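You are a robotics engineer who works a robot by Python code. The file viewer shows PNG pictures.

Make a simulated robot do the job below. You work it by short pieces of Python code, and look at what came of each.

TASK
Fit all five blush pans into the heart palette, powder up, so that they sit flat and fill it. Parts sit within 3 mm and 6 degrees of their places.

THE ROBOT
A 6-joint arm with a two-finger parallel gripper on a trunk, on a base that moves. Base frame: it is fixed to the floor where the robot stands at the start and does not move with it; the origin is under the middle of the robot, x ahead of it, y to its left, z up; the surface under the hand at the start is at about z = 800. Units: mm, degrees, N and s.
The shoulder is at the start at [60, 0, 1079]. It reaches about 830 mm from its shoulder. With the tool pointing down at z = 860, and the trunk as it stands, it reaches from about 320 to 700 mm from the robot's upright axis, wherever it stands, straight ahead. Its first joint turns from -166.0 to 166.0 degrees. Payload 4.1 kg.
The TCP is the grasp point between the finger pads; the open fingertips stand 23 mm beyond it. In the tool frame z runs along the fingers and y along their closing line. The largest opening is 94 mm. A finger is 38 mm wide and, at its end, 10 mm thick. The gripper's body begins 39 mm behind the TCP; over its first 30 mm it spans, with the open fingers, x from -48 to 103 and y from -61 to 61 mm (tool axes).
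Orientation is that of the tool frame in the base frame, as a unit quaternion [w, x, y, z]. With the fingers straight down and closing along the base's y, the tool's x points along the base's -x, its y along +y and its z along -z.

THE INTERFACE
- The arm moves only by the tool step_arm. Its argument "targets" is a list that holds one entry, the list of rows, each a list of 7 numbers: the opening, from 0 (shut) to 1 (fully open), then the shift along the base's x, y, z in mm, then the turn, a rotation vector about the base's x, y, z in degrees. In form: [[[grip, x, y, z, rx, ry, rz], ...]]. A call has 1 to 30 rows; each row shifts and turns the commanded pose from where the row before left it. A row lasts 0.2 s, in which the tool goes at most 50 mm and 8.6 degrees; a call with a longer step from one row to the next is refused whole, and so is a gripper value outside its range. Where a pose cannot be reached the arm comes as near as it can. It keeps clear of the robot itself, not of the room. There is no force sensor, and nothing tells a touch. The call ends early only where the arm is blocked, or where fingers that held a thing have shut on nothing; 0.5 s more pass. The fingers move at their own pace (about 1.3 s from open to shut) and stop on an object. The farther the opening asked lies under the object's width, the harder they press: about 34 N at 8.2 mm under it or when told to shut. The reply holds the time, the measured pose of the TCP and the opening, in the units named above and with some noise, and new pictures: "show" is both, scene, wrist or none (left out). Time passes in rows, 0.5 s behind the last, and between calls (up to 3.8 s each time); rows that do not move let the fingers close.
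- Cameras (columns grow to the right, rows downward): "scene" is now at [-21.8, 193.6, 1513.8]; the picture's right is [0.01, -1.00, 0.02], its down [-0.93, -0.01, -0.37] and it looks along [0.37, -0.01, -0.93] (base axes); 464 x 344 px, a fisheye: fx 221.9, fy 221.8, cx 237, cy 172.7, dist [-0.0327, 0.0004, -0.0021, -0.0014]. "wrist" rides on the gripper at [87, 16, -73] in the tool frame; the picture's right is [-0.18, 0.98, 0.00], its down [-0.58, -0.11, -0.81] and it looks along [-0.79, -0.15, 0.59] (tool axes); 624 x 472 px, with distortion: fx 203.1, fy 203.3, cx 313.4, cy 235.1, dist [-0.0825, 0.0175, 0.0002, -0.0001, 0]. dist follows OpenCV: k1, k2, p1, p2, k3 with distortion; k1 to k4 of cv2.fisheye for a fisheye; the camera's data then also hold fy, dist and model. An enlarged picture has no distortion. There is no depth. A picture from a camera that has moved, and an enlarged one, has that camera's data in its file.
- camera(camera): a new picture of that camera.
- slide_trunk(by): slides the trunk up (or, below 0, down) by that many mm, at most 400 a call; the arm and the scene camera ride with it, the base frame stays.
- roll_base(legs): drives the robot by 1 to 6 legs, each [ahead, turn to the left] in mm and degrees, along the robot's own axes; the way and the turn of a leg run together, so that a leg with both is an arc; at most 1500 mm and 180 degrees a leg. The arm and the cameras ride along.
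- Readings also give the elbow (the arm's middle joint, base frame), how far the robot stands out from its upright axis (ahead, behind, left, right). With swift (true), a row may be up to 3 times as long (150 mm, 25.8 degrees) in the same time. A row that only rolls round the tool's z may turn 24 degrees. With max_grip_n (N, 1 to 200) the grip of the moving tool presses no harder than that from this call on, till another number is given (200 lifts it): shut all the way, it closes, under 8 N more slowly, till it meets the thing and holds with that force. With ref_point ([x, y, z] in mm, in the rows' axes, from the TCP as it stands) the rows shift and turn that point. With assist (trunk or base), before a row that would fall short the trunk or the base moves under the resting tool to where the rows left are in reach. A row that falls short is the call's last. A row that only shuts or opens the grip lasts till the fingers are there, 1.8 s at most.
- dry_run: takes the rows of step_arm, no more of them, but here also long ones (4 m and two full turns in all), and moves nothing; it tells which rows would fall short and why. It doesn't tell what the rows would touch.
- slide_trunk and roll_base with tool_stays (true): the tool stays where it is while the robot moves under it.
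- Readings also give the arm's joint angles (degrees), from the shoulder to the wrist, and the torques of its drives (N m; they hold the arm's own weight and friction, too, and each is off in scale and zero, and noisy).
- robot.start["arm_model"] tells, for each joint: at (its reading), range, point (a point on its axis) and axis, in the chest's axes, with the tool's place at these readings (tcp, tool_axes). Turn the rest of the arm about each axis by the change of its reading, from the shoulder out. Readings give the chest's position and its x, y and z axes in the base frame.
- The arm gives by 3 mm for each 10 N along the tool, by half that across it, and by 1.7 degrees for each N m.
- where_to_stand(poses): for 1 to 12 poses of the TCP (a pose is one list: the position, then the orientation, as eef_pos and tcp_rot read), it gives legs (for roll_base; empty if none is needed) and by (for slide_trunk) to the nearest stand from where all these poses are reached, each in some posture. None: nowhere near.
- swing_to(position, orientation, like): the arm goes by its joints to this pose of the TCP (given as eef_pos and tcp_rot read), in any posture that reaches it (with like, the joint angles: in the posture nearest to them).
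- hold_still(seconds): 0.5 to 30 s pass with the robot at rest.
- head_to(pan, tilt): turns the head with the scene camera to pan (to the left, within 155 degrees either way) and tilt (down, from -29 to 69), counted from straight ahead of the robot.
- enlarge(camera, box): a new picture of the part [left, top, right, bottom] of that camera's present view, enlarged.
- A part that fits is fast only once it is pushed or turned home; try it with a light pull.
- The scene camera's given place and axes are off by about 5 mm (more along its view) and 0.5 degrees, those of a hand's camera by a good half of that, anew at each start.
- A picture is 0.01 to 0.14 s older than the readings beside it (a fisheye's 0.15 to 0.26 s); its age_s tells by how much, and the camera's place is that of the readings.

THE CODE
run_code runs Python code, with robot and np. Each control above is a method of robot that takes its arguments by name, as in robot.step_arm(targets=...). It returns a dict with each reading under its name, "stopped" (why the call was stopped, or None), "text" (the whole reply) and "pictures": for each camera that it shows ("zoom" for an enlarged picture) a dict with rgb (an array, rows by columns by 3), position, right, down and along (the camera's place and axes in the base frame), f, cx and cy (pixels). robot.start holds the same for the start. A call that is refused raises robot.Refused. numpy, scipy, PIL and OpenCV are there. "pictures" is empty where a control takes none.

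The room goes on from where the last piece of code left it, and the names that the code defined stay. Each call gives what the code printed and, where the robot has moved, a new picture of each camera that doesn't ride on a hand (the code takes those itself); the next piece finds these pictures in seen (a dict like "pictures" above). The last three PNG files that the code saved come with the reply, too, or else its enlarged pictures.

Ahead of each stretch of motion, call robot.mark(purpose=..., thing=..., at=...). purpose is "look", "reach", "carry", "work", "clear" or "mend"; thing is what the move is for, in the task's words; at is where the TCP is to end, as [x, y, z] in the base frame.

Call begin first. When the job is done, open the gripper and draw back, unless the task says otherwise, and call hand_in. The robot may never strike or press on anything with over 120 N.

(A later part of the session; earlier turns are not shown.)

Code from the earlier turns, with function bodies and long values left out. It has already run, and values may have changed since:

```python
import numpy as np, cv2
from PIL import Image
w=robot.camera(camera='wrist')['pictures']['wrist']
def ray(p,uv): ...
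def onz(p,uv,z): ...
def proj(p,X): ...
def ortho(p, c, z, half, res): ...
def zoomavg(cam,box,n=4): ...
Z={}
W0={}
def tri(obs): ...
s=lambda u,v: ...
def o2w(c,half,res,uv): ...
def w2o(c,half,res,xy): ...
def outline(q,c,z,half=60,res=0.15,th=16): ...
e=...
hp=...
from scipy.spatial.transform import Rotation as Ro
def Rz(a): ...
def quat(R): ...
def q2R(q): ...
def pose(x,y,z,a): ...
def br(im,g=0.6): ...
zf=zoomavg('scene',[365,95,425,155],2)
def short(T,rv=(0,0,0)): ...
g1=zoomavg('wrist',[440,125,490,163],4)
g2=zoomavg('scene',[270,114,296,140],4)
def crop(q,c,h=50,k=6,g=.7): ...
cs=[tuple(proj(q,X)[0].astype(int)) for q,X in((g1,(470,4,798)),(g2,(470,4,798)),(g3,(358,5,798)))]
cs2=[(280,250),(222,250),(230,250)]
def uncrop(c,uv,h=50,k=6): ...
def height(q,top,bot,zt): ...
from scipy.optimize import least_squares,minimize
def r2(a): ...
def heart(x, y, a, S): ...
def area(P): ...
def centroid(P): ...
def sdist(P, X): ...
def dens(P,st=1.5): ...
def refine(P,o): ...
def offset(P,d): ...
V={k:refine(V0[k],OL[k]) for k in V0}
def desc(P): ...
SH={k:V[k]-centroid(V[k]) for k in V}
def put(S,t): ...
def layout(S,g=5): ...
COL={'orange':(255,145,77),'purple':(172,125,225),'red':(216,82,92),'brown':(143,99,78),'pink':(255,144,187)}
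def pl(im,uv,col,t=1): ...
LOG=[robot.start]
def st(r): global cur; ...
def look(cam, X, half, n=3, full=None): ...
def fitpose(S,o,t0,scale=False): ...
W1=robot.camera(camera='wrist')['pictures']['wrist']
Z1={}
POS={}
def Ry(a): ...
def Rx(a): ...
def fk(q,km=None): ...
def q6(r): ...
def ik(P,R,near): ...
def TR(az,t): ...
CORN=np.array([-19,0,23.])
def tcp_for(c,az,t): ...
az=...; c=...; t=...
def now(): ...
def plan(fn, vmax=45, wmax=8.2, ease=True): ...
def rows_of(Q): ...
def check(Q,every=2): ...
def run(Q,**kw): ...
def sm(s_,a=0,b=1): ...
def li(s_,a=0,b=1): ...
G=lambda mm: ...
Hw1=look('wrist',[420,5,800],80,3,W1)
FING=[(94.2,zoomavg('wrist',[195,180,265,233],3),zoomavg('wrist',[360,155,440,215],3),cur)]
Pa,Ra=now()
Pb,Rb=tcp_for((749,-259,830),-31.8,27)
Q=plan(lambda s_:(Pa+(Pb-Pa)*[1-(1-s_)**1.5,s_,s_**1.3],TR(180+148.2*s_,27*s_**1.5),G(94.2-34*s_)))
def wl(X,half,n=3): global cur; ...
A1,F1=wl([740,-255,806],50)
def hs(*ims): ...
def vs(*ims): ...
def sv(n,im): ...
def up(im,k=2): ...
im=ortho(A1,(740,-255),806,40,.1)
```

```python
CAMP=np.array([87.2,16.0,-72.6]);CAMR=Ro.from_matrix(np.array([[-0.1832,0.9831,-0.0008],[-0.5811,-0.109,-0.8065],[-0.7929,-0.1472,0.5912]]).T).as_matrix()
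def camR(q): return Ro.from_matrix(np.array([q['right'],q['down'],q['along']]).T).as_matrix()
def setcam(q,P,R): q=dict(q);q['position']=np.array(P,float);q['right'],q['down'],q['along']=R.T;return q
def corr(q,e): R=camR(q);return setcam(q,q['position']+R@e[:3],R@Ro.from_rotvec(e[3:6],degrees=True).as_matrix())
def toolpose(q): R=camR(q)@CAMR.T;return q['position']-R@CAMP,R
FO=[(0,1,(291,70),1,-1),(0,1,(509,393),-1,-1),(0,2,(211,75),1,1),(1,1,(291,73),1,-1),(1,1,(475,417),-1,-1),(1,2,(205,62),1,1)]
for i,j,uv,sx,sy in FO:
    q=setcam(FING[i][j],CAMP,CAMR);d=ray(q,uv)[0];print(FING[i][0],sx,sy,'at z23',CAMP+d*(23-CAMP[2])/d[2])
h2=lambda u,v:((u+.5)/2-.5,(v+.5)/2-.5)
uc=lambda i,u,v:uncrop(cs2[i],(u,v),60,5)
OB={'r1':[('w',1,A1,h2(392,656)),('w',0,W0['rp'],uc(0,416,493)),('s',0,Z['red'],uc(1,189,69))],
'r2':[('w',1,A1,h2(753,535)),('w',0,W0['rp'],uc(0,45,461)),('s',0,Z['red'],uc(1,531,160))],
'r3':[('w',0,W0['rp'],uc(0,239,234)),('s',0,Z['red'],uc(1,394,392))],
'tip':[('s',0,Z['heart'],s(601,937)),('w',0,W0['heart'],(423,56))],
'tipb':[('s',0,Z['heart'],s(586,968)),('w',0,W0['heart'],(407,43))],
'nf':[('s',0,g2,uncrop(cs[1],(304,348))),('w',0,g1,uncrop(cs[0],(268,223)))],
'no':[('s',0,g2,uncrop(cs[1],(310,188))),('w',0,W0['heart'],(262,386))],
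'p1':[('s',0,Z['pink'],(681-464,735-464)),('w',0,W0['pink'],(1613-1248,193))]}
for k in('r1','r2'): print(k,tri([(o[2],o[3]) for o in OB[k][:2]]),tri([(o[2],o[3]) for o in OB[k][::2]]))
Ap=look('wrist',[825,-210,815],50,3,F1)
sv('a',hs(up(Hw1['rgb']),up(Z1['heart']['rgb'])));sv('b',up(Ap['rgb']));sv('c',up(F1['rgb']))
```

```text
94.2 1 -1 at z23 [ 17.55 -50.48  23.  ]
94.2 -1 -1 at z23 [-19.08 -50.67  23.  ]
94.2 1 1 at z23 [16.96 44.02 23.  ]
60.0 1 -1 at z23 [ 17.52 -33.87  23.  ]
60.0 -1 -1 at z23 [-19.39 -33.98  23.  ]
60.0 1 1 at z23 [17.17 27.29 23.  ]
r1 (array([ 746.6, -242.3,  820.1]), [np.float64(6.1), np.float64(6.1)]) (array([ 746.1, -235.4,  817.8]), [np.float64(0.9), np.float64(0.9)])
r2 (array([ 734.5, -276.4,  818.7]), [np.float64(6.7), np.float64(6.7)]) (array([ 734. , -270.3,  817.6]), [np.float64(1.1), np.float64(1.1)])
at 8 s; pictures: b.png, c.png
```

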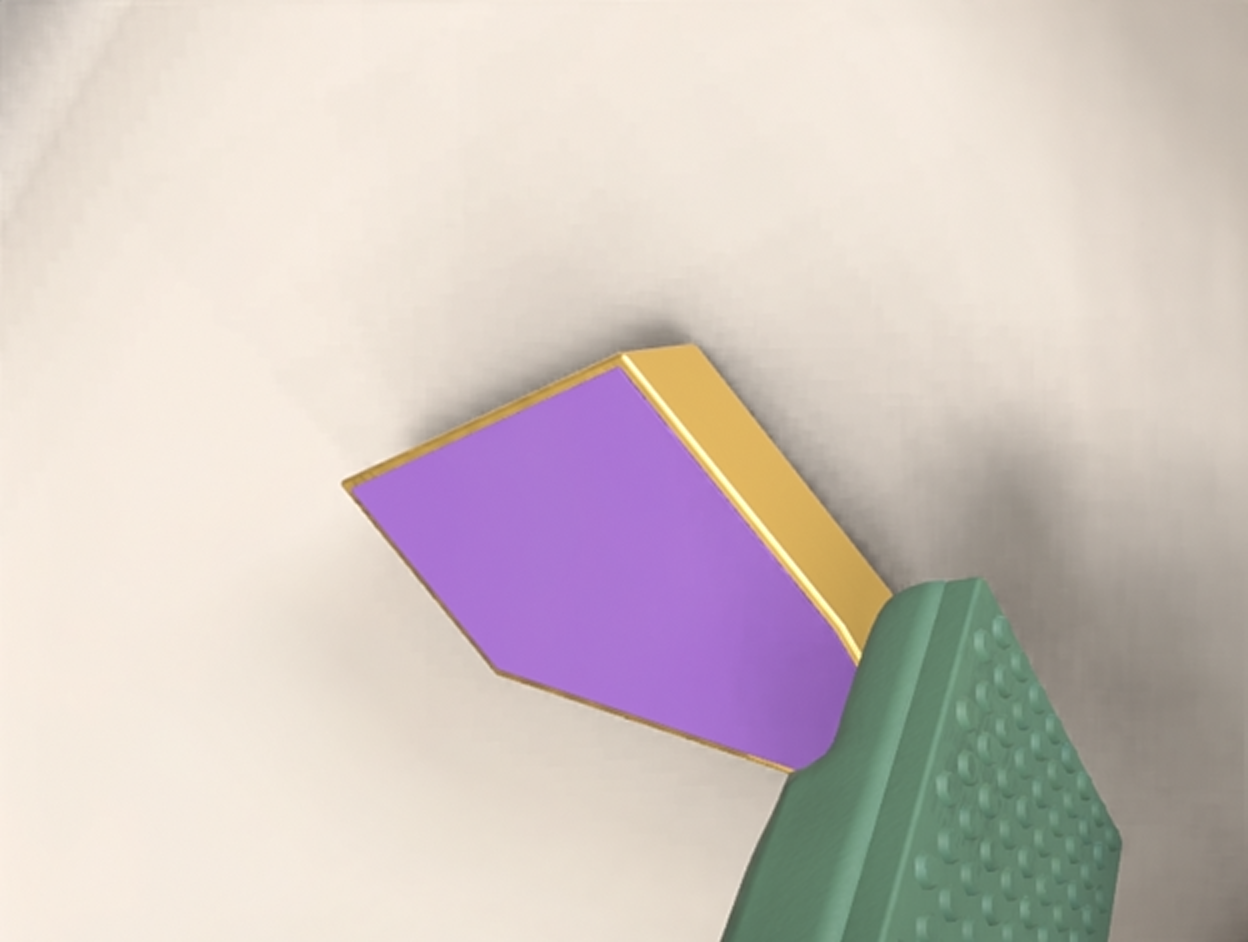

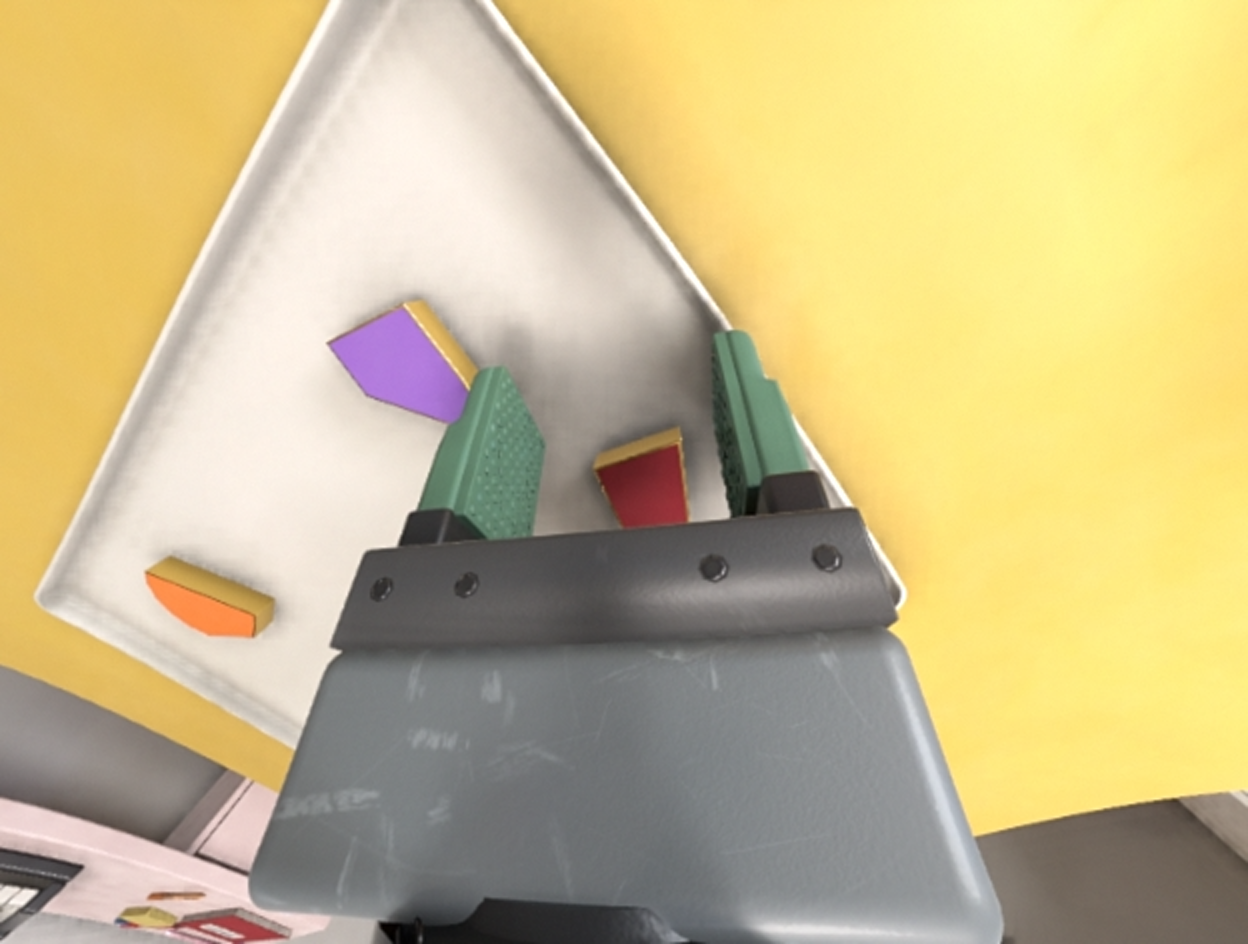

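```python
EW=np.zeros(6);ES=np.zeros(6)
def fingres(e,hw=18.4,dl=.4,zt=22.8):
    out=[]
    for i,j,uv,sx,sy in FO:
        q=corr(setcam(FING[i][j],CAMP,CAMR),e);X=np.array([sx*hw,sy*(FING[i][0]/2+dl),zt])
        out.append((proj(q,X)[0]-uv)*np.linalg.norm(X-CAMP)/q['f'])
    return np.concatenate(out)
def f(v):
    out=[v[:3]/3,v[3:6]/.3,v[6:9]/5,v[9:12]/.5,fingres(v[:6])/.3]
    for X,k in zip(v[12:].reshape(-1,3),OB):
        for c,_,q,uv in OB[k]:
            qq=corr(q,v[:6] if c=='w' else v[6:12]);out.append((proj(qq,X)[0]-uv)*np.linalg.norm(X-q['position'])/q['f']/.7)
    return np.concatenate(out)
r=least_squares(f,np.r_[np.zeros(12),np.concatenate([tri([(o[2],o[3]) for o in OB[k]])[0] for k in OB])])
print(r.x[:6],r.x[6:12],np.sqrt(np.mean(r.fun**2)));print(dict(zip(OB,r.x[12:].reshape(-1,3))));print(r.fun)
EW,ES=r.x[:6].copy(),r.x[6:12].copy()
```

```text
[ 1.66 -0.81 -2.01 -0.05  0.64 -0.02] [ 0.59  0.74 -0.67 -0.06  0.2  -0.24] 0.41640045575866924
{'r1': array([ 745.38, -238.26,  818.85]), 'r2': array([ 733.43, -273.4 ,  818.96]), 'r3': array([ 701.31, -253.73,  817.89]), 'tip': array([345.43,   4.69, 812.84]), 'tipb': array([344.62,   4.94, 801.62]), 'nf': array([458.96,   3.95, 807.19]), 'no': array([470.47,   3.98, 813.16]), 'p1': array([612.4 ,  83.82, 819.1 ])}
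[ 0.55 -0.27 -0.67 -0.18  2.13 -0.07  0.12  0.15 -0.13 -0.12  0.39 -0.48 -0.58  0.23 -0.81  0.32  0.22 -0.33  1.23  0.08  0.27 -0.45 -0.7   0.21  0.02 -0.1
  0.18  0.07  0.1   0.09  0.46 -0.22  0.33  0.22 -0.16  0.06  0.05 -0.34  0.08 -0.25 -0.01 -0.05 -0.01 -0.03  0.02  0.19  0.03  0.1  -0.    0.13  0.02  0.09
  0.01 -0.28 -0.03 -0.21 -0.02  0.14  0.    0.12]
at 8 s; pictures: none, as the robot has not moved
```

```python
from scipy.ndimage import map_coordinates
def cq(q): return corr(q,EW if q['cam']=='w' else ES)
def occluded(q,X):
    if q['cam']!='w': return np.zeros(len(X),bool)
    P,R=toolpose(q);o=R.T@(cq(q)['position']-P);D=(X-P)@R-o;h=q['open']/2;bad=np.zeros(len(X),bool)
    for lo,hi in (((-20,h-.8,-40),(20,h+16,24)),((-20,-h-16,-40),(20,-h+.8,24))):
        t1=(np.array(lo)-o)/D;t2=(np.array(hi)-o)/D;a=np.minimum(t1,t2).max(1);b=np.maximum(t1,t2).min(1);bad|=(a<b)&(a<1)
    qq=cq(q);qq.update(f=203.1,fy=203.3,cx=313.4,cy=235.1,model='radial',dist=w['dist']);uv=proj(qq,X)
    bad|=(uv[:,0]>160)&(uv[:,0]<455)&(uv[:,1]>274-(uv[:,0]-182)*21/248-1.5)
    return bad
def samples(P,st=1.2,mg=1.5):
    X=[];N=[]
    for a,b in zip(P,np.roll(P,-1,0)):
        L=np.linalg.norm(b-a);e=(b-a)/L
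        for t in np.arange(mg,L-mg+.01,st): X.append(a+e*t);N.append([e[1],-e[0]])
    return np.array(X),np.array(N)
def profiles(q,X,N,z,ss,T=None):
    W=X[:,None]+N[:,None]*ss[None,:,None];W=np.concatenate([W,np.full(W.shape[:2]+(1,),z)],2).reshape(-1,3)
    if T is not None: W=W@T[1].T+T[0]
    uv=proj(cq(q),W);lab=cv2.cvtColor(q['rgb'].astype(np.float32)/255,cv2.COLOR_RGB2LAB)
    pr=np.stack([map_coordinates(lab[...,c],[uv[:,1],uv[:,0]],order=1,cval=np.nan) for c in range(3)],1)
    return pr.reshape(len(X),len(ss),3),uv.reshape(len(X),len(ss),2),W.reshape(len(X),len(ss),3)
HUE={k:np.degrees(np.arctan2(*cv2.cvtColor(np.array([[COL[k]]],np.float32)/255,cv2.COLOR_RGB2LAB)[0,0,[2,1]])) for k in COL}
def panedges(q,k,poly,z,se=3,T=None):
    X,N=samples(poly);ss=np.arange(-se-1,se,.05);pr,uv,W=profiles(q,X,N,z,ss,T);out=[];ws=[]
    for a,u,w_ in zip(pr,uv,W):
        if np.isnan(a).any(): continue
        ref=a[:20].mean(0);hu=np.degrees(np.arctan2(ref[2],ref[1]))
        if abs((hu-HUE[k]+180)%360-180)>18 or np.hypot(*ref[1:])<8: continue
        # the powder has far more a* than the gold rim
        ft=a[:,1]/(a[:,0]+16);f0=ref[1]/(ref[0]+16)
        d=np.maximum((f0-ft)/(f0*.38),np.abs(a[:,0]-ref[0])/13);j=np.argmax(d>1)
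        if d[j]>1 and j>20: out.append(u[j]);ws.append(w_[j])
    if not out: return np.zeros((0,2))
    return np.array(out)[~occluded(q,np.array(ws))]
for q in list(Z.values())+list(Z1.values()): q['cam']='s'
for q in list(W0.values())+[Hw1]: q['cam']='w';q['open']=94.2
Ao=look('wrist',[825,15,818],50,3,F1)
for q in (A1,Ap,Ao,F1): q['cam']='w';q['open']=60.
ZT=818.6
for k in V:
    P_=onz(cq(Z[k]),proj(Z[k],np.c_[V[k],np.full(len(V[k]),806)]),ZT)[:,:2];POS[k]=np.r_[centroid(P_),0];SH[k]=P_-centroid(P_)
VIEWS=[(Z[k],k,0) for k in V]+[(Z1[k],k,1) for k in V]+[(W0['rp'],'red',0),(W0['rp'],'purple',0),(W0['pink'],'pink',0),(A1,'red',2),(Ap,'purple',2),(Ao,'orange',2)]
def overlay(q,k,t,z,pts,half=45,res=.3):
    im=ortho(cq(q),t[:2],z,half,res);pl(im,w2o(t[:2],half,res,put(SH[k],t)),(0,255,0))
    if len(pts):
        for u in w2o(t[:2],half,res,onz(cq(q),pts,z)): cv2.circle(im,(int(round(u[0])),int(round(u[1]))),1,(0,0,255),-1)
    return im
ED=[panedges(q,k,put(SH[k],POS[k]),ZT,4) for q,k,_ in VIEWS]
ims=[overlay(q,k,POS[k],ZT,e) for (q,k,_),e in zip(VIEWS,ED)]
sv('a',vs(hs(*ims[:5]),hs(*ims[5:10]),hs(*ims[10:])))
```

```text
at 8 s; pictures: a.png
```

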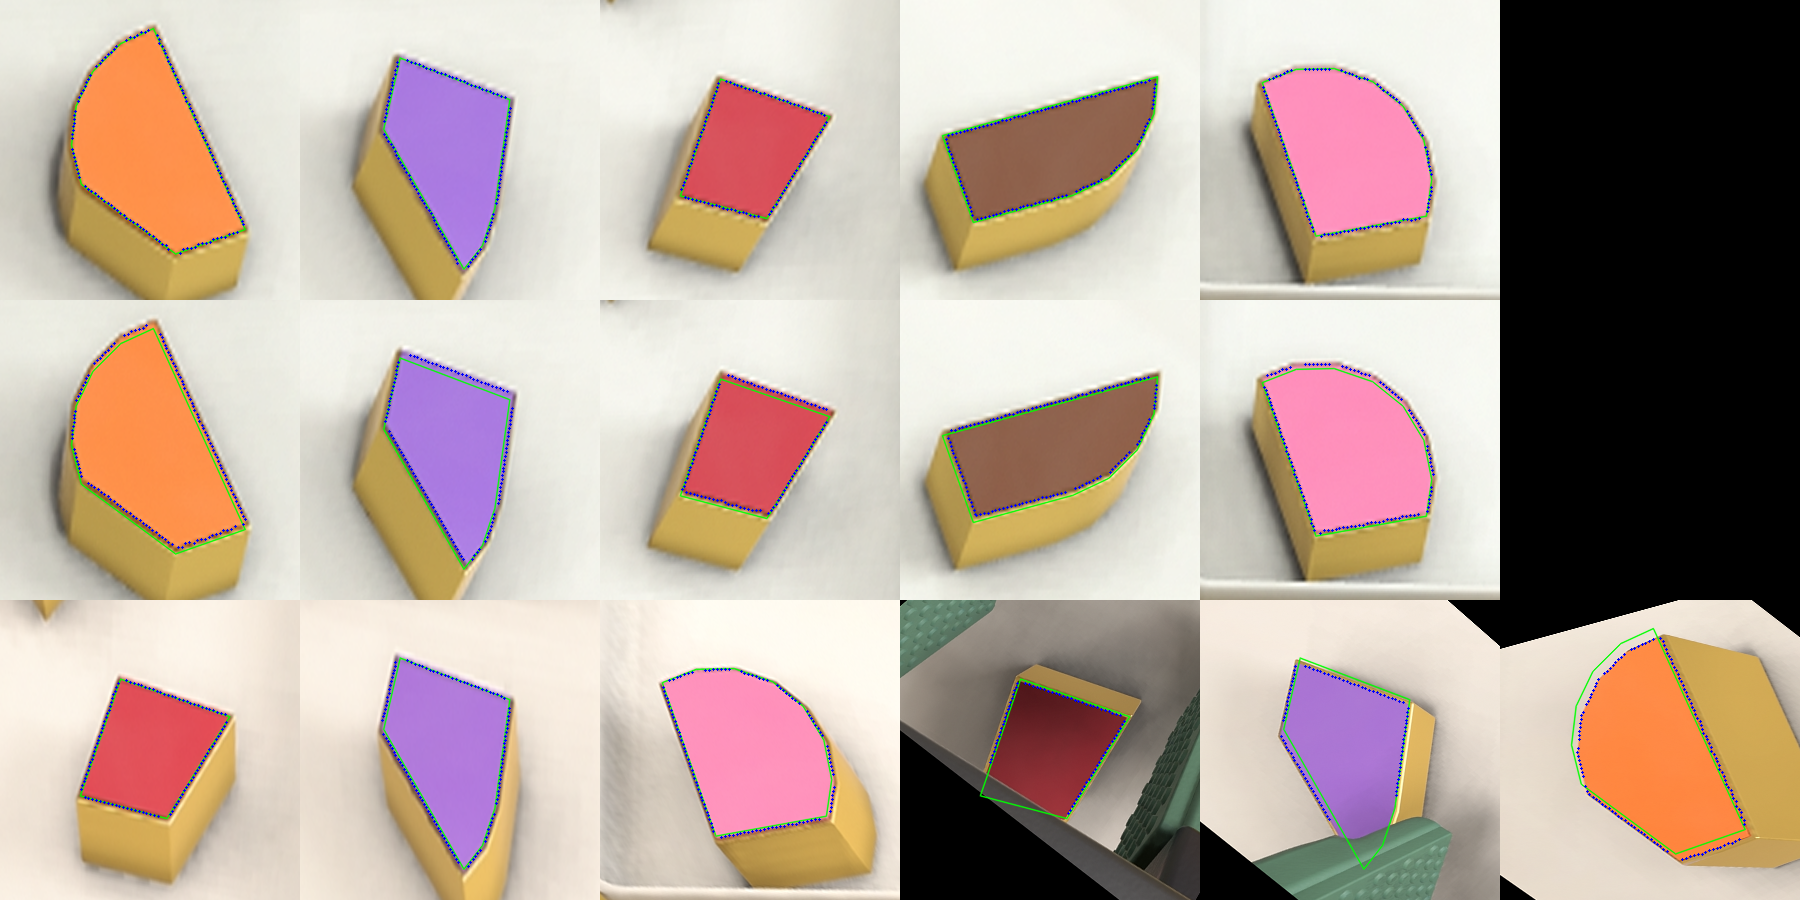

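```python
import time
KS=list(V)
def heartedges(q,hp,zf,se=4,skip=None):
    # boundary of the light floor as seen
    Hh=heart(*hp);X,N=samples(Hh,2.,2.);c=cq(q)['position']
    sh=np.minimum(0,((X-c[:2])*N).sum(1)*7/(c[2]-zf-7));X=X+N*sh[:,None]
    ss=np.arange(-se-1,se+1,.05);pr,uv,W=profiles(q,X,N,zf,ss);out=[];ws=[]
    for a,u,w_ in zip(pr,uv,W):
        if np.isnan(a).any(): continue
        ref=a[:20].mean(0)
        if np.hypot(*ref[1:])>13 or ref[0]<30: continue
        g=np.convolve(-np.gradient(a[:,0]),np.ones(7)/7,'same');g[:20]=0;g[-20:]=0;j=g.argmax()
        hi,lo=a[j-20:j-10].mean(0),a[j+10:j+20].mean(0)
        if hi[0]-lo[0]<14 or np.hypot(*lo[1:])>13 or np.hypot(*hi[1:])>13: continue
        j=j-12+np.argmax(a[j-12:j+13,0]<(hi[0]+lo[0])/2)
        out.append(u[j]);ws.append(w_[j])
    if not out: return np.zeros((0,2))
    return np.array(out)[~occluded(q,np.array(ws))]
HP=np.array([407.4,4.8,-.7,73.1]);ZF=806.6;DEP=6.7
HV=[(Z['heart'],0),(Z1['heart'],1),(W0['heart'],0),(Hw1,1)]
HE=[heartedges(q,HP,ZF) for q,_ in HV];print([len(e) for e in HE])
def heartres(qq,e,hp,zf,dep):
    Hh=heart(*hp);return np.maximum(sdist(Hh,onz(qq,e,zf)[:,:2])[0],sdist(Hh,onz(qq,e,zf+dep)[:,:2])[0])
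B0=np.zeros(3)
def BA():
    global EW,ES,B0,ZT,HP,ZF,DEP,FP
    par={'ew':EW,'es':ES,'b0':B0,'zt':[ZT],'hp':np.r_[HP,ZF,DEP],'fp':[18.4,.4,22.8],'bias':np.zeros(len(VIEWS)),'hb':np.zeros(len(HV))}
    for k in KS: par[k]=put(SH[k],POS[k]).ravel()
    keys=sorted({(v[0]['cam'],v[-1]) for v in VIEWS+HV})
    for k in keys: par[k]=np.zeros(6)
    ix={};n=0
    for k,v in par.items(): ix[k]=slice(n,n+len(v));n+=len(v)
    def cam(q,i,g):
        qq=corr(corr(q,g['ew'] if q['cam']=='w' else g['es']),g[(q['cam'],i)])
        if i==0: Rb=Rz(g['b0'][2]);qq=setcam(qq,Rb@qq['position']+[g['b0'][0],g['b0'][1],0],Rb@camR(qq))
        return qq
    def f(v,pr=False):
        g={k:v[i] for k,i in ix.items()}
        out=[g['ew'][:3]/3,g['ew'][3:]/.4,g['es'][:3]/5,g['es'][3:]/.5,g['b0']/[2,2,.1],(g['fp']-[18.4,.4,22.8])/[1,.5,.2],fingres(g['ew'],*g['fp'])/.12]
        for k in keys: out.append(g[k]/[.3,.3,.3,.04,.04,.04])
        for (q,k,i),e,b in zip(VIEWS,ED,g['bias']):
            px=np.linalg.norm(q['position']-[*POS[k][:2],ZT])/q['f'];e=e[::2]
            d=sdist(g[k].reshape(-1,2),onz(cam(q,i,g),e,g['zt'][0])[:,:2])[0]-b;out+=[d/(.2+px),[b/(.02+.4*px)]]
            if pr: print(q['cam'],i,k,'rms %.2f bias %.2f'%(d.std(),b),end=' | ')
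        for (q,i),e,b in zip(HV,HE,g['hb']):
            px=np.linalg.norm(q['position']-[*HP[:2],ZF])/q['f']
            d=heartres(cam(q,i,g),e,g['hp'][:4],*g['hp'][4:])-b;out+=[d/(.3+1.5*px),[b/(.02+.3*px)]]
            if pr: print(q['cam'],i,'heart rms %.2f bias %.2f'%(d.std(),b),end=' | ')
        out.append([(g['hp'][5]-6.7)/.3])
        return np.concatenate(out)
    r=least_squares(f,np.concatenate([np.array(v,float) for v in par.values()]),loss='soft_l1',max_nfev=14);f(r.x,True);g={k:r.x[i] for k,i in ix.items()}
    EW,ES,B0,ZT,HP,ZF,DEP,FP=g['ew'],g['es'],g['b0'],g['zt'][0],g['hp'][:4],g['hp'][4],g['hp'][5],g['fp']
    print('\nEW',EW,'ES',ES,'B0',B0,'ZT',ZT,'HP',HP,ZF,DEP,'FP',FP);print({k:g[k] for k in keys})
    for k in KS:
        P_=g[k].reshape(-1,2);POS[k]=np.r_[centroid(P_),0];SH[k]=P_-centroid(P_);print(k,POS[k],desc(P_))
t0=time.time();BA();print(time.time()-t0)
print('pan h',height(cq(Ap),h2(622,351),h2(695,344),ZT+.3),height(cq(A1),h2(753,535),h2(746,481),ZT+.3))
print('outer',sdist(put(SH['purple'],POS['purple']),onz(cq(Ap),[h2(480,416),h2(420,581),h2(640,723),h2(738,491)],ZT+.3)[:,:2])[0],sdist(put(SH['red'],POS['red']),onz(cq(A1),[h2(450,779),h2(771,700),h2(570,596)],ZT+.3)[:,:2])[0])
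```

```text
[158, 158, 157, 158]
s 0 orange rms 0.13 bias -0.06 | s 0 purple rms 0.12 bias 0.03 | s 0 red rms 0.06 bias 0.03 | s 0 brown rms 0.07 bias -0.27 | s 0 pink rms 0.13 bias 0.01 | s 1 orange rms 0.13 bias -0.05 | s 1 purple rms 0.08 bias -0.02 | s 1 red rms 0.10 bias 0.03 | s 1 brown rms 0.07 bias -0.24 | s 1 pink rms 0.11 bias 0.02 | w 0 red rms 0.08 bias 0.13 | w 0 purple rms 0.09 bias 0.11 | w 0 pink rms 0.11 bias 0.09 | w 2 red rms 0.04 bias -0.03 | w 2 purple rms 0.05 bias 0.07 | w 2 orange rms 0.12 bias 0.16 | s 0 heart rms 0.25 bias -0.01 | s 1 heart rms 0.37 bias -0.00 | w 0 heart rms 0.32 bias -0.06 | w 1 heart rms 0.35 bias -0.02 | 
EW [ 2.3  -0.61 -2.95  0.01  0.36 -0.  ] ES [ 0.61  0.38 -0.44 -0.13  0.22 -0.25] B0 [-0.01  0.4   0.05] ZT 818.194604308229 HP [407.9    4.52  -0.36  72.52] 806.7213037249502 6.000091052399002 FP [18.55  0.81 22.98]
{('s', 0): array([ 0.09, -0.1 , -0.06,  0.03,  0.02,  0.02]), ('s', 1): array([-0.08,  0.01,  0.11, -0.03, -0.02, -0.02]), ('w', 0): array([ 0.17,  0.05, -0.18, -0.01,  0.1 ,  0.  ]), ('w', 1): array([-0.08,  0.13,  0.16, -0.02, -0.09, -0.  ]), ('w', 2): array([ 0.2 , -0.85, -0.13,  0.06,  0.06,  0.05])}
orange [827.1   16.92   0.  ] 10.8@114.4 11.8@134.1 11.7@153.9 11.8@173.2 12.3@-166.4 35.2@-126.3 22.4@-70.9 66.4@24.5
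purple [ 821.44 -210.61    0.  ] 22.2@167.0 48.8@-149.8 9.5@-38.5 11.9@-18.6 32.7@-8.0 36.2@69.4
red [ 723.3  -248.08    0.  ] 37.1@160.9 27.0@-104.6 36.0@-31.6 34.7@71.1
brown [687.95 -81.96   0.  ] 66.6@105.3 27.1@-160.2 30.7@-74.8 11.9@-64.4 11.9@-44.9 11.8@-25.0 10.8@-6.6
pink [639.68  73.72   0.  ] 49.0@-160.8 34.2@-79.7 11.3@-8.3 12.1@11.9 12.0@31.9 11.7@51.9 12.1@71.4 11.3@90.8 11.3@110.5
8.322676420211792
pan h (np.float64(14.0), np.float64(0.9)) (np.float64(14.2), np.float64(0.4))
outer [0.38 1.53 2.07 0.84] [1.67 0.74 0.34]
at 8 s; pictures: none, as the robot has not moved
```

```python
def snap():
    global cur,FW
    cur=robot.camera(camera='wrist');FW=cur['pictures']['wrist'];FW['cam']='w';FW['open']=cur['opening'];return FW
def now(): return toolpose(FW)
def wl(X,half,n=2):
    q=look('wrist',X,half,n,FW);q['cam']='w';q['open']=cur['opening'];return q
def azt(R): return np.degrees(np.arctan2(R[0,1],-R[1,1])),np.degrees(np.arcsin(R[2,0])),np.degrees(np.arcsin(R[2,1]))
def rep(T=None):
    P,R=now();print('TCP',P,'az,t,roll',np.array(azt(R)),'corner',P+R@CORN,'tip',P+R@[0,0,23])
    if T is not None: print('err',P-T[0],Ro.from_matrix(R@T[1].T).as_rotvec(degrees=True))
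def run(Q,**kw):
    rows=rows_of(Q)
    for i in range(0,len(rows),30):
        r=st(robot.step_arm(targets=[rows[i:i+30]],**kw))
        if r['stopped']: print(r['text']);break
    snap();rep(Q[-1]);return r
def line(Pb,Rb,g0,g1=None,start=None,**kw):
    Pa,Ra=start or now();rv=Ro.from_matrix(Rb@Ra.T).as_rotvec();g1=g0 if g1 is None else g1
    return plan(lambda s_:(Pa+(Pb-Pa)*s_,Ro.from_rotvec(rv*s_).as_matrix()@Ra,g0+(g1-g0)*s_),**kw)
def locate(q,k,t0,z,freez=False,se=(3,1.5)):
    t=np.r_[t0,z]
    for s_ in se:
        e=panedges(q,k,put(SH[k],t),t[3],s_)
        f=lambda v:np.r_[sdist(put(SH[k],v),onz(cq(q),e,v[3])[:,:2])[0],(v[3]-z)*(.01 if freez else 30)]
        r=least_squares(f,t,loss='soft_l1',f_scale=.15);t=r.x
    print(k,'at',t,'n',len(e),'rms %.2f'%r.fun.std());return t,e
GE={'red':(2,0),'purple':(4,1),'orange':(7,5),'brown':(0,3),'pink':(0,4)}
def grasp(k,t,along=0):
    P_=offset(put(SH[k],t),.8);i,j=GE[k];a,b=P_[i],P_[(i+1)%len(P_)];e=(b-a)/np.linalg.norm(b-a);n=np.array([-e[1],e[0]])
    wd=((P_-a)@n).max();c=a+e*((P_[j]-a)@e+along)+n*wd/2
    return c,np.degrees(np.arctan2(e[1],e[0])),wd
snap();rep()
t,e=locate(A1,'red',POS['red'],ZT);c,az,wd=grasp('red',t,-1.5);print(c,az,wd)
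Pb,Rb=tcp_for([*c,ZT+.2-7.3],az,25)
Q=line(Pb,Rb,G(60),G(52),vmax=10);check(Q,9)
robot.mark(purpose='reach',thing='red blush pan',at=Pb.tolist());run(Q)
A2=wl([*POS['red'][:2],ZT],45);locate(A2,'red',POS['red'],ZT,True);t,e=locate(A2,'red',POS['red'],ZT);print(grasp('red',t,-1.5))
sv('a',hs(up(A2['rgb']),overlay(A2,'red',t,ZT,e,35,.12)))
```

```text
Traceback (most recent call last):
  File "code24", line 33, in <module>
    snap();rep()
    ~~~~^^
  File "code24", line 4, in snap
    cur=robot.camera(camera='wrist');FW=cur['pictures']['wrist'];FW['cam']='w';FW['open']=cur['opening'];return FW
                                                                                          ~~~^^^^^^^^^^^
KeyError: 'opening'
at 8 s; pictures: none, as the robot has not moved
```

```python
cur=LOG[-1]
def snap():
    global FW
    FW=robot.camera(camera='wrist')['pictures']['wrist'];FW['cam']='w';FW['open']=cur['opening'];return FW
snap();rep()
t,e=locate(A1,'red',POS['red'],ZT);c,az,wd=grasp('red',t,-1.5);print(c,az,wd)
Pb,Rb=tcp_for([*c,ZT+.2-7.3],az,25)
Q=line(Pb,Rb,G(60),G(52),vmax=10);check(Q,9)
assert np.linalg.norm(c-[735,-252])<6 and abs(az+31.6)<3
robot.mark(purpose='reach',thing='red blush pan',at=Pb.tolist());run(Q)
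A2=wl([*POS['red'][:2],ZT],45);locate(A2,'red',POS['red'],ZT,True);t,e=locate(A2,'red',POS['red'],ZT);print(grasp('red',t,-1.5))
sv('a',hs(up(A2['rgb']),overlay(A2,'red',t,ZT,e,35,.12)))
```

```text
TCP [ 755.51 -264.67  856.34] az,t,roll [-31.64  27.2    0.11] corner [ 750.05 -261.36  827.2 ] tip [ 764.44 -270.22  835.88]
red at [ 722.68 -247.07    0.04  818.19] n 76 rms 0.01
[ 734.38 -252.11] -31.591226581367973 35.59316701075365
0 [ 753. -263.  853.] [  21.   67.   41.   -7.   46. -165.] 631
3 [ 741. -256.  840.] [  21.   64.   47.   -7.   44. -165.] 622
every row is in reach
stopped None | t 9.4 pos [740.9, -256.2, 840.5] rot [0.057, 0.939, -0.267, 0.208] open 52.9 
  q [20.6, 63.7, 0.0, 49.4, -6.6, 42.6, -164.9] tau [0.89, -20.85, -0.13, -7.33, 0.02, -0.54, -0.01] 
  elbow [372.6, -101.5, 1095.3] chest [37.1, 1.0, 995.0] base [35.1, 0.5, 0.0] trunk [-419.0, 171.0]
TCP [ 742.03 -256.1   839.21] az,t,roll [-31.72  24.89  -0.24] corner [ 735.67 -252.03  810.35] tip [ 750.31 -261.12  818.35]
err [ 1.27 -0.07 -0.76] [ 0.26 -0.03 -0.13]
red at [ 723.28 -247.61    0.09  817.41] n 100 rms 0.03
red at [ 723.59 -247.92    0.07  818.19] n 99 rms 0.03
(array([ 735.3 , -252.95]), np.float64(-31.55696591391628), np.float64(35.59316701075374))
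at 9 s; pictures: scene, a.png
```

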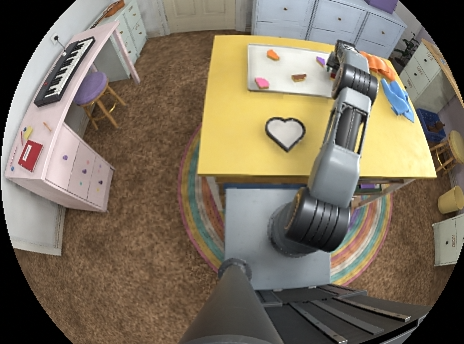

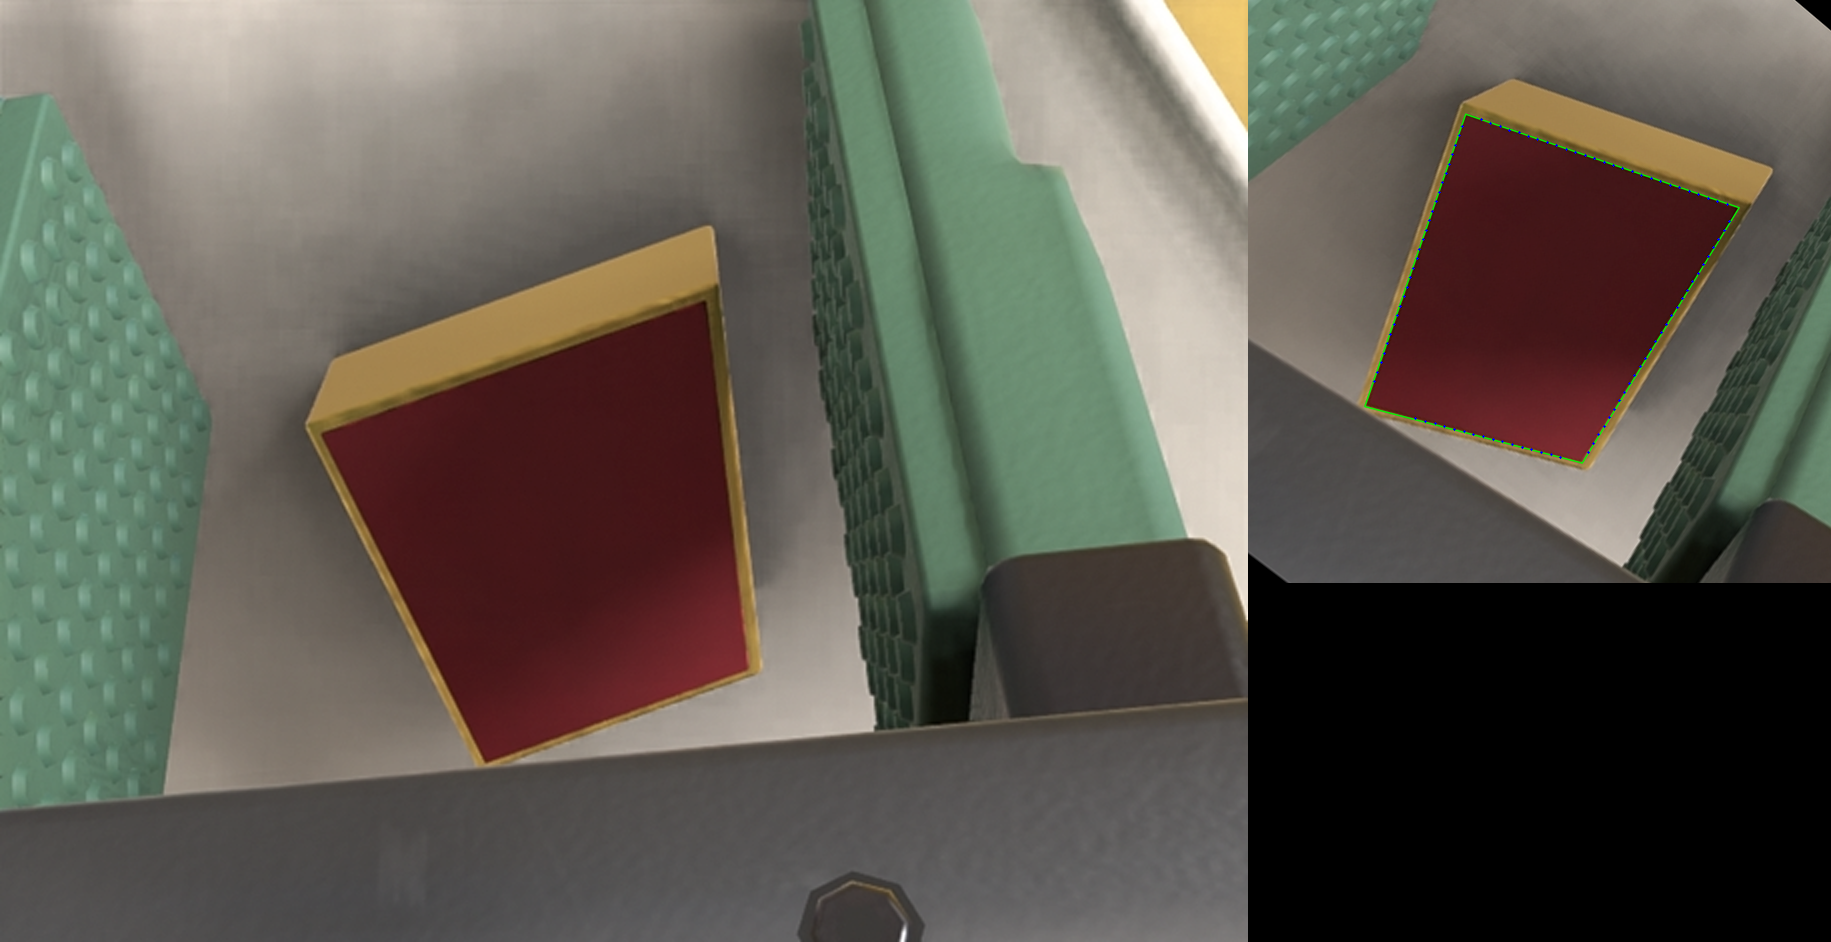

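```python
def grip(g,**kw):
    r=st(robot.step_arm(targets=[[[float(g),0,0,0,0,0,0]]],**kw));snap();rep();return r
grip(0,max_grip_n=16)
A3=wl([*POS['red'][:2],ZT],45);t3,e=locate(A3,'red',t[:3],ZT,True)
sv('a',hs(up(A3['rgb']),overlay(A3,'red',t3,t3[3],e,35,.12)))
```

```text
stopped None | t 11.4 pos [740.7, -256.4, 840.3] rot [0.057, 0.939, -0.266, 0.209] open 35.5 
  q [20.6, 63.7, 0.0, 49.5, -6.6, 42.4, -164.9] tau [0.98, -20.54, 0.1, -6.89, -0.15, -0.4, -0.05] 
  elbow [372.6, -101.5, 1095.3] chest [37.0, 1.1, 995.0] base [35.1, 0.5, 0.0] trunk [-419.0, 171.0]
TCP [ 741.84 -256.4   839.04] az,t,roll [-31.71  24.96  -0.23] corner [ 735.5  -252.35  810.17] tip [ 750.14 -261.43  818.19]
red at [ 723.81 -247.16   -0.09  817.48] n 72 rms 0.03
at 11 s; pictures: scene, a.png
```

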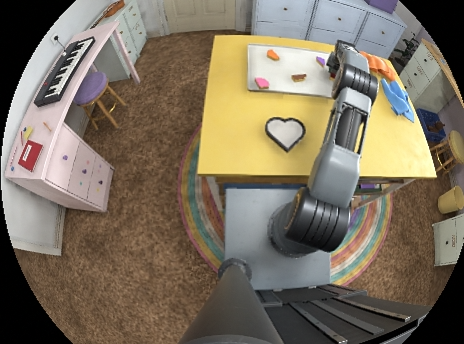

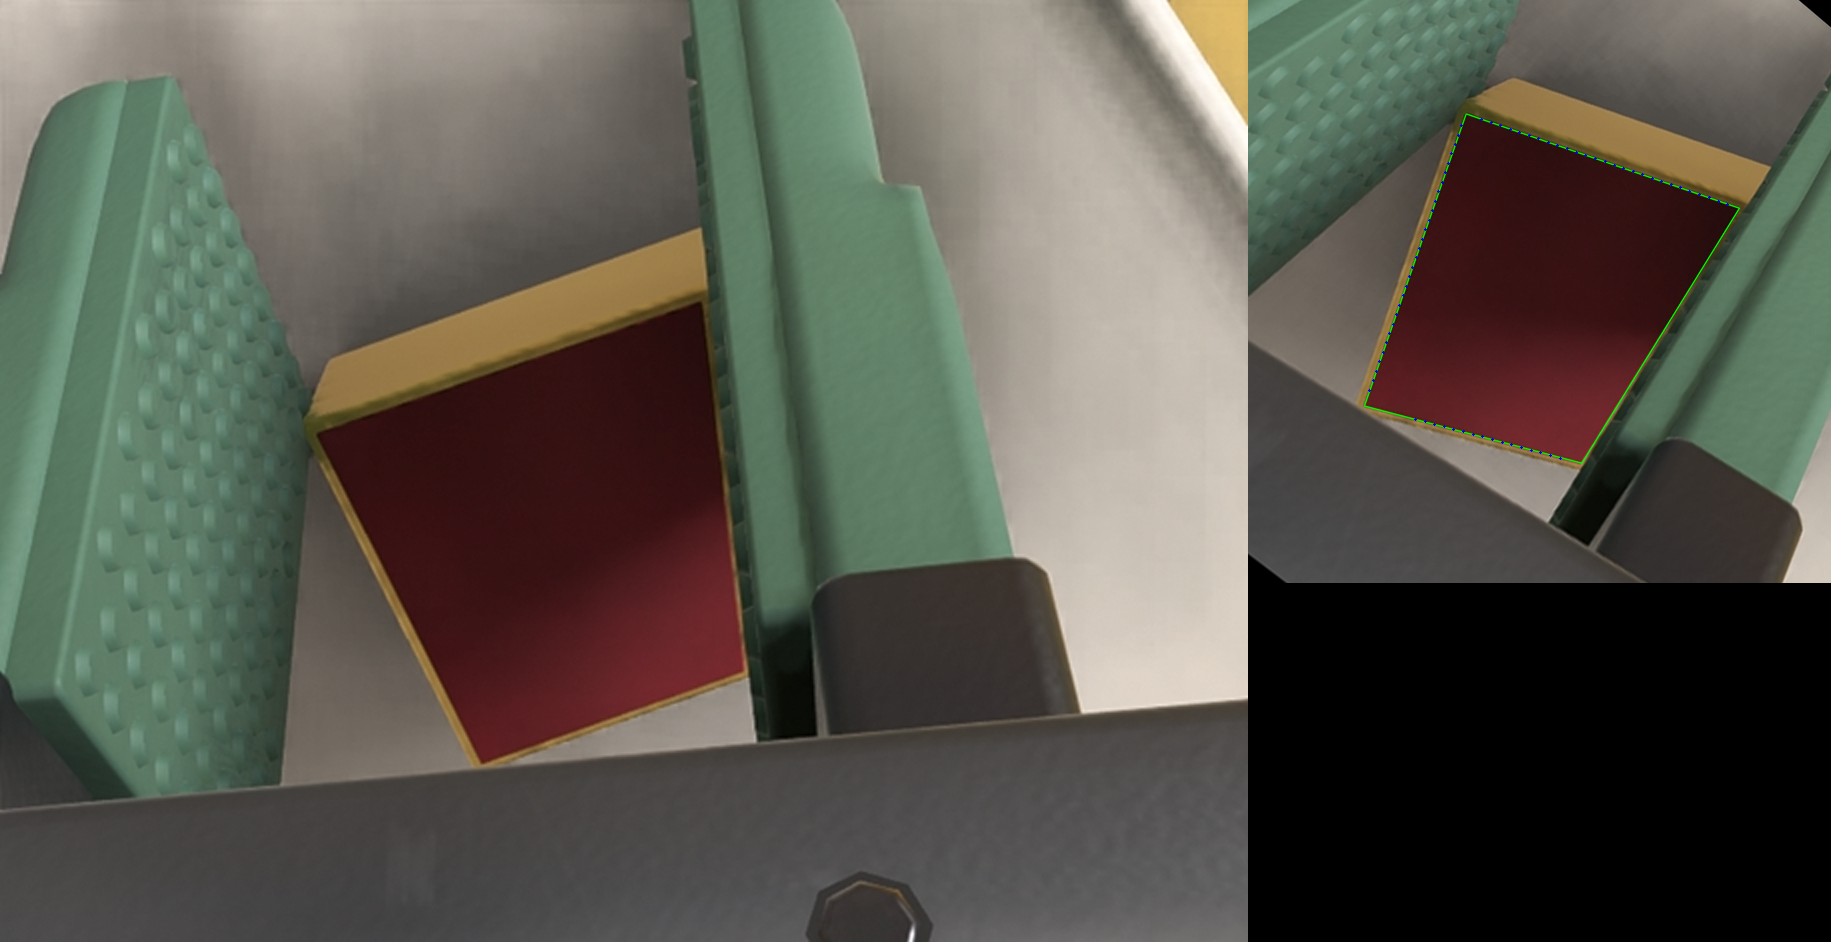

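```python
LAY=layout(HP[3],4.5)
def sethold(k,t):
    global HOLD
    P,R=now();HOLD=(k,R.T@(np.array([t[0],t[1],t[3]])-P),R.T@Rz(t[2]))
def held():
    P,R=now();X=P+R@HOLD[1];M=R@HOLD[2];return X,M
def toolfor(t):
    R=Rz(t[2])@HOLD[2].T;return np.array([t[0],t[1],t[3]])-R@HOLD[1],R
def target(k,hp=None,dz=0,zf=None):
    hp=HP if hp is None else hp
    return np.r_[r2(hp[2])@LAY[k][:2]+hp[:2],LAY[k][2]+hp[2],(ZF if zf is None else zf)+13.8+dz]
def slip(q):
    k=HOLD[0];X,M=held();e=panedges(q,k,SH[k],0,2.5,(X,M));qq=cq(q);qq=setcam(qq,M.T@(qq['position']-X),M.T@camR(qq))
    d=sdist(SH[k],onz(qq,e,0)[:,:2])[0];print('slip check: n',len(e),'rms %.2f max %.2f'%(np.sqrt((d**2).mean()),np.abs(d).max()));return e
sethold('red',t3)
Pt,Rt=toolfor(target('red'));print(Pt,azt(Rt))
robot.mark(purpose='carry',thing='red blush pan',at=Pt.tolist())
P,R=now();run(line(P+[-4,2,30],R,0,vmax=14))
A4=wl(held()[0],45);slip(A4);sv('a',A4['rgb'])
def carry(Pb,Rb,daz,h,g=0,a=0.0,b=.9,g1=None,**kw):
    Pa,Ra=now();rv=Ro.from_matrix((Rz(daz)@Ra).T@Rb).as_rotvec();g1=g if g1 is None else g1
    def fn(s_):
        u=sm(s_,a,1);v=li(s_,a,1);P=Pa+(Pb-Pa)*u;P[2]=Pa[2]+(Pb[2]-Pa[2])*s_+h*(1-abs(2*s_-1)**3)
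        return P,Rz(daz*v)@Ra@Ro.from_rotvec(rv*v).as_matrix(),g+(g1-g)*li(s_,.25,.8)
    return plan(fn,**kw)
Q=carry(Pt+[0,0,22],Rt,-206,35);check(Q,3)
```

```text
red [-25.   -1.3 153.9] wall 2.2 {'brown': 2.2, 'orange': 3.1, 'pink': 27.0, 'purple': 2.4}
brown [  9.6 -37.1  29.7] wall 1.8 {'red': 2.2, 'orange': 2.2, 'pink': 26.9, 'purple': 3.3}
orange [ 34.1 -18.  -69.6] wall 1.7 {'red': 3.1, 'brown': 2.2, 'pink': 2.4, 'purple': 2.1}
pink [37.9 29.6 63.6] wall 2.0 {'red': 26.9, 'brown': 26.9, 'orange': 2.4, 'purple': 2.4}
purple [   2.1   27.5 -127.4] wall 2.0 {'red': 2.4, 'brown': 3.3, 'orange': 2.1, 'pink': 2.4}
[370.88  19.68 842.09] (np.float64(121.91571817084022), np.float64(24.963815469727912), np.float64(-0.22546650380652902))
stopped None | t 12.4 pos [737.0, -253.3, 869.5] rot [0.059, 0.939, -0.267, 0.208] open 35.5 
  q [20.4, 60.0, 0.0, 51.5, -6.6, 44.2, -165.0] tau [0.47, -20.28, -0.21, -7.86, 0.04, -0.4, 0.04] 
  elbow [369.1, -102.7, 1113.7] chest [37.0, 1.1, 995.0] base [35.1, 0.5, 0.0] trunk [-419.0, 171.0]
TCP [ 738.5  -252.42  869.21] az,t,roll [-31.75  24.98  -0.14] corner [ 732.15 -248.41  840.34] tip [ 746.79 -257.49  848.36]
err [0.66 1.98 0.16] [-0.08  0.04 -0.04]
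slip check: n 72 rms 0.04 max 0.05
0 [ 738. -252.  873.] [  20.   61.   48.   -9.   47. -159.] 621
3 [ 720. -239.  890.] [  17.   58.   51.  -21.   54. -127.] 616
6 [ 681. -210.  899.] [ 13.  52.  60. -27.  61. -98.] 597
9 [ 627. -170.  902.] [ 10.  45.  72. -27.  68. -72.] 567
12 [ 565. -124.  902.] [  8.  38.  85. -22.  73. -47.] 528
15 [503. -78. 901.] [  6.  31.  98. -13.  74. -25.] 483
18 [445. -35. 898.] [  5.  23. 110.  -3.  71.  -5.] 432
21 [401.  -2. 890.] [  5.  17. 122.   8.  65.  13.] 381
24 [375.  17. 875.] [  6.  13. 131.  18.  57.  26.] 337
26 [371.  20. 864.] [  8.  13. 135.  24.  52.  32.] 321
every row is in reach
at 12 s; pictures: scene, a.png
```

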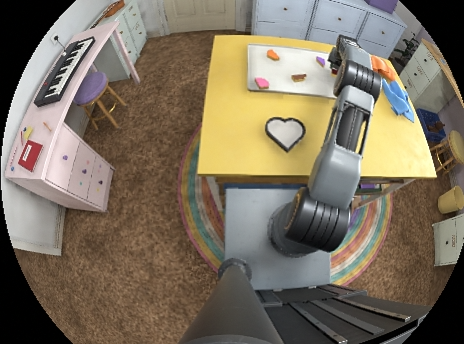

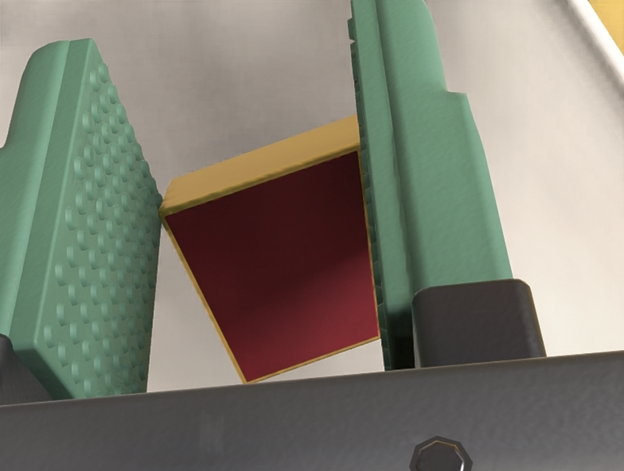

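```python
Q=carry(Pt+[0,0,15],Rt,-206,22);run(Q)
def locheart(q,hp,zf,freez=True,se=(4,2)):
    v=np.r_[hp[:3],zf]
    for s_ in se:
        e=heartedges(q,np.r_[v[:3],hp[3]],v[3],s_)
        f=lambda v:np.r_[heartres(cq(q),e,np.r_[v[:3],hp[3]],v[3],DEP),(v[3]-zf)*(.01 if freez else 30)]
        r=least_squares(f,v,loss='soft_l1',f_scale=.15);v=r.x
    print('heart at',v,'n',len(e),'rms %.2f'%r.fun.std());return np.r_[v[:3],hp[3]],v[3],e
def hover(q,hp,zf,e,half=80,res=.18):
    c=hp[:2]+[5,0];im=br(ortho(cq(q),c,zf+DEP,half,res),.8);pl(im,w2o(c,half,res,heart(*hp)),(0,255,0))
    for u in w2o(c,half,res,onz(cq(q),e,zf+DEP)): cv2.circle(im,(int(round(u[0])),int(round(u[1]))),2,(0,0,255),-1)
    return im
A5=wl(held()[0],45);slip(A5)
B1=wl([*HP[:2],ZF],80);hp,zf,e=locheart(B1,HP,ZF);locheart(B1,HP,ZF,False)
sv('a',hs(br(up(B1['rgb'],1.6),.8),hover(B1,hp,zf,e)))
```

```text
stopped stopped in row 20: the held thing left the tool; the commanded pose is now the measured one | t 16.9 pos [429.7, -25.0, 879.5] rot [-0.216, 0.041, 0.975, 0.009] open 24.4 
  q [5.0, 23.7, 0.0, 114.4, -0.1, 67.1, -0.3] tau [0.07, -12.66, 0.03, -5.12, -0.05, 0.56, 0.08] 
  elbow [256.3, -14.3, 1262.2] chest [35.1, 3.9, 994.1] base [35.0, 0.5, 0.0] trunk [-419.0, 171.0]
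clock: 16.9
eef_pos: [429.7, -25.0, 879.5]
tcp_rot: [-0.216, 0.041, 0.975, 0.009]
opening: 24.4
joint angles: [5.0, 23.7, 0.0, 114.4, -0.1, 67.1, -0.3]
joint torques: [0.07, -12.66, 0.03, -5.12, -0.05, 0.56, 0.08]
elbow: [256.3, -14.3, 1262.2]
joints allow a turn about the tool's z of: [170.0, -170.0]
trunk travel left (down, up): [-419.0, 171.0]
robot x, y, heading: [35.0, 0.5, 0.0]
stands out: [519.0, 256.0, 282.0, 268.0]
chest position: [35.1, 3.9, 994.1]
chest axes: [[1.0, 0.0007, 0.0026], [-0.0007, 1.0, -0.0038], [-0.0026, 0.0038, 1.0]]
head pan, tilt: [0.5, 68.8]
stopped in row 20: the held thing left the tool; the commanded pose is now the measured one
TCP [430.8  -26.43 881.23] az,t,roll [175.14  24.88  -0.27] corner [438.32 -27.21 852.37] tip [421.15 -25.71 860.36]
err [ 59.91 -46.11  24.14] [-0.08 -0.05 53.23]
code27:15: RuntimeWarning: Mean of empty slice.
  d=sdist(SH[k],onz(qq,e,0)[:,:2])[0];print('slip check: n',len(e),'rms %.2f max %.2f'%(np.sqrt((d**2).mean()),np.abs(d).max()));return e
numpy/_core/_methods.py:144: RuntimeWarning: invalid value encountered in scalar divide
  ret = ret.dtype.type(ret / rcount)
Traceback (most recent call last):
  File "code28", line 14, in <module>
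    A5=wl(held()[0],45);slip(A5)
                        ~~~~^^^^
  File "code27", line 15, in slip
    d=sdist(SH[k],onz(qq,e,0)[:,:2])[0];print('slip check: n',len(e),'rms %.2f max %.2f'%(np.sqrt((d**2).mean()),np.abs(d).max()));return e
                                                                                                                 ~~~~~~~~~~~~~^^
ValueError: zero-size array to reduction operation maximum which has no identity
at 17 s; pictures: scene, 170_zoom.png, 171_zoom.png
```

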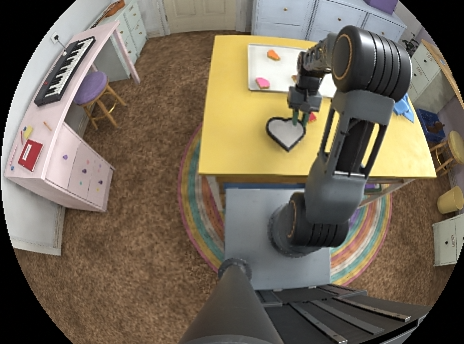

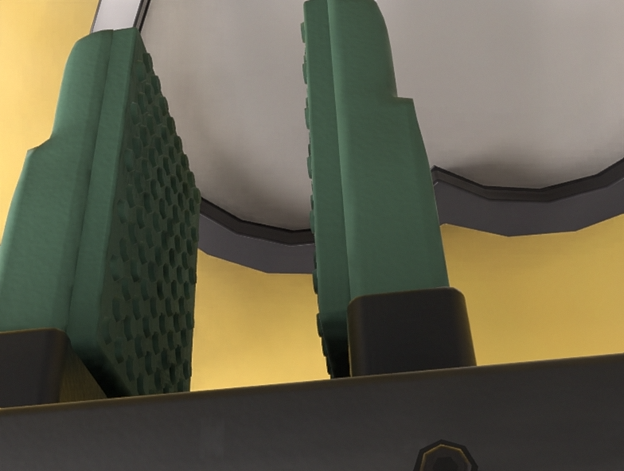

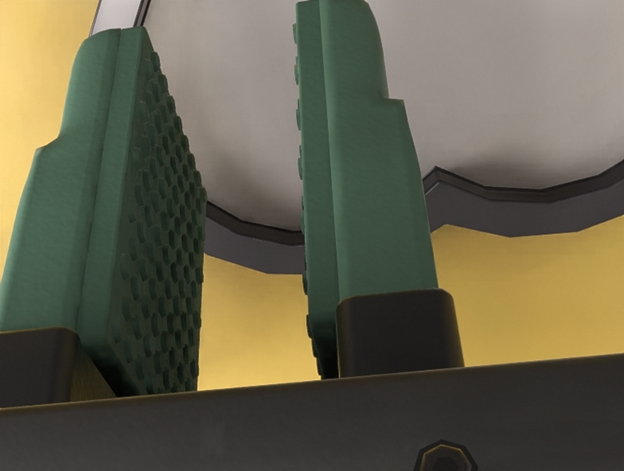

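```python
S2=robot.camera(camera='scene')['pictures']['scene'];S2['cam']='s'
c=onz(cq(S2),(312,117),815)[0];print(c)
def sl(X,half,n=2):
    q=look('scene',X,half,n);q['cam']='s';return q
Zr=sl(c,45,3);Zh=sl([450,-40,808],130);snap()
sv('a',hs(up(Zr['rgb']),up(Zh['rgb'])));sv('b',up(FW['rgb']))
```

```text
[484.9  -95.17 815.  ]
at 18 s; pictures: a.png, b.png
```

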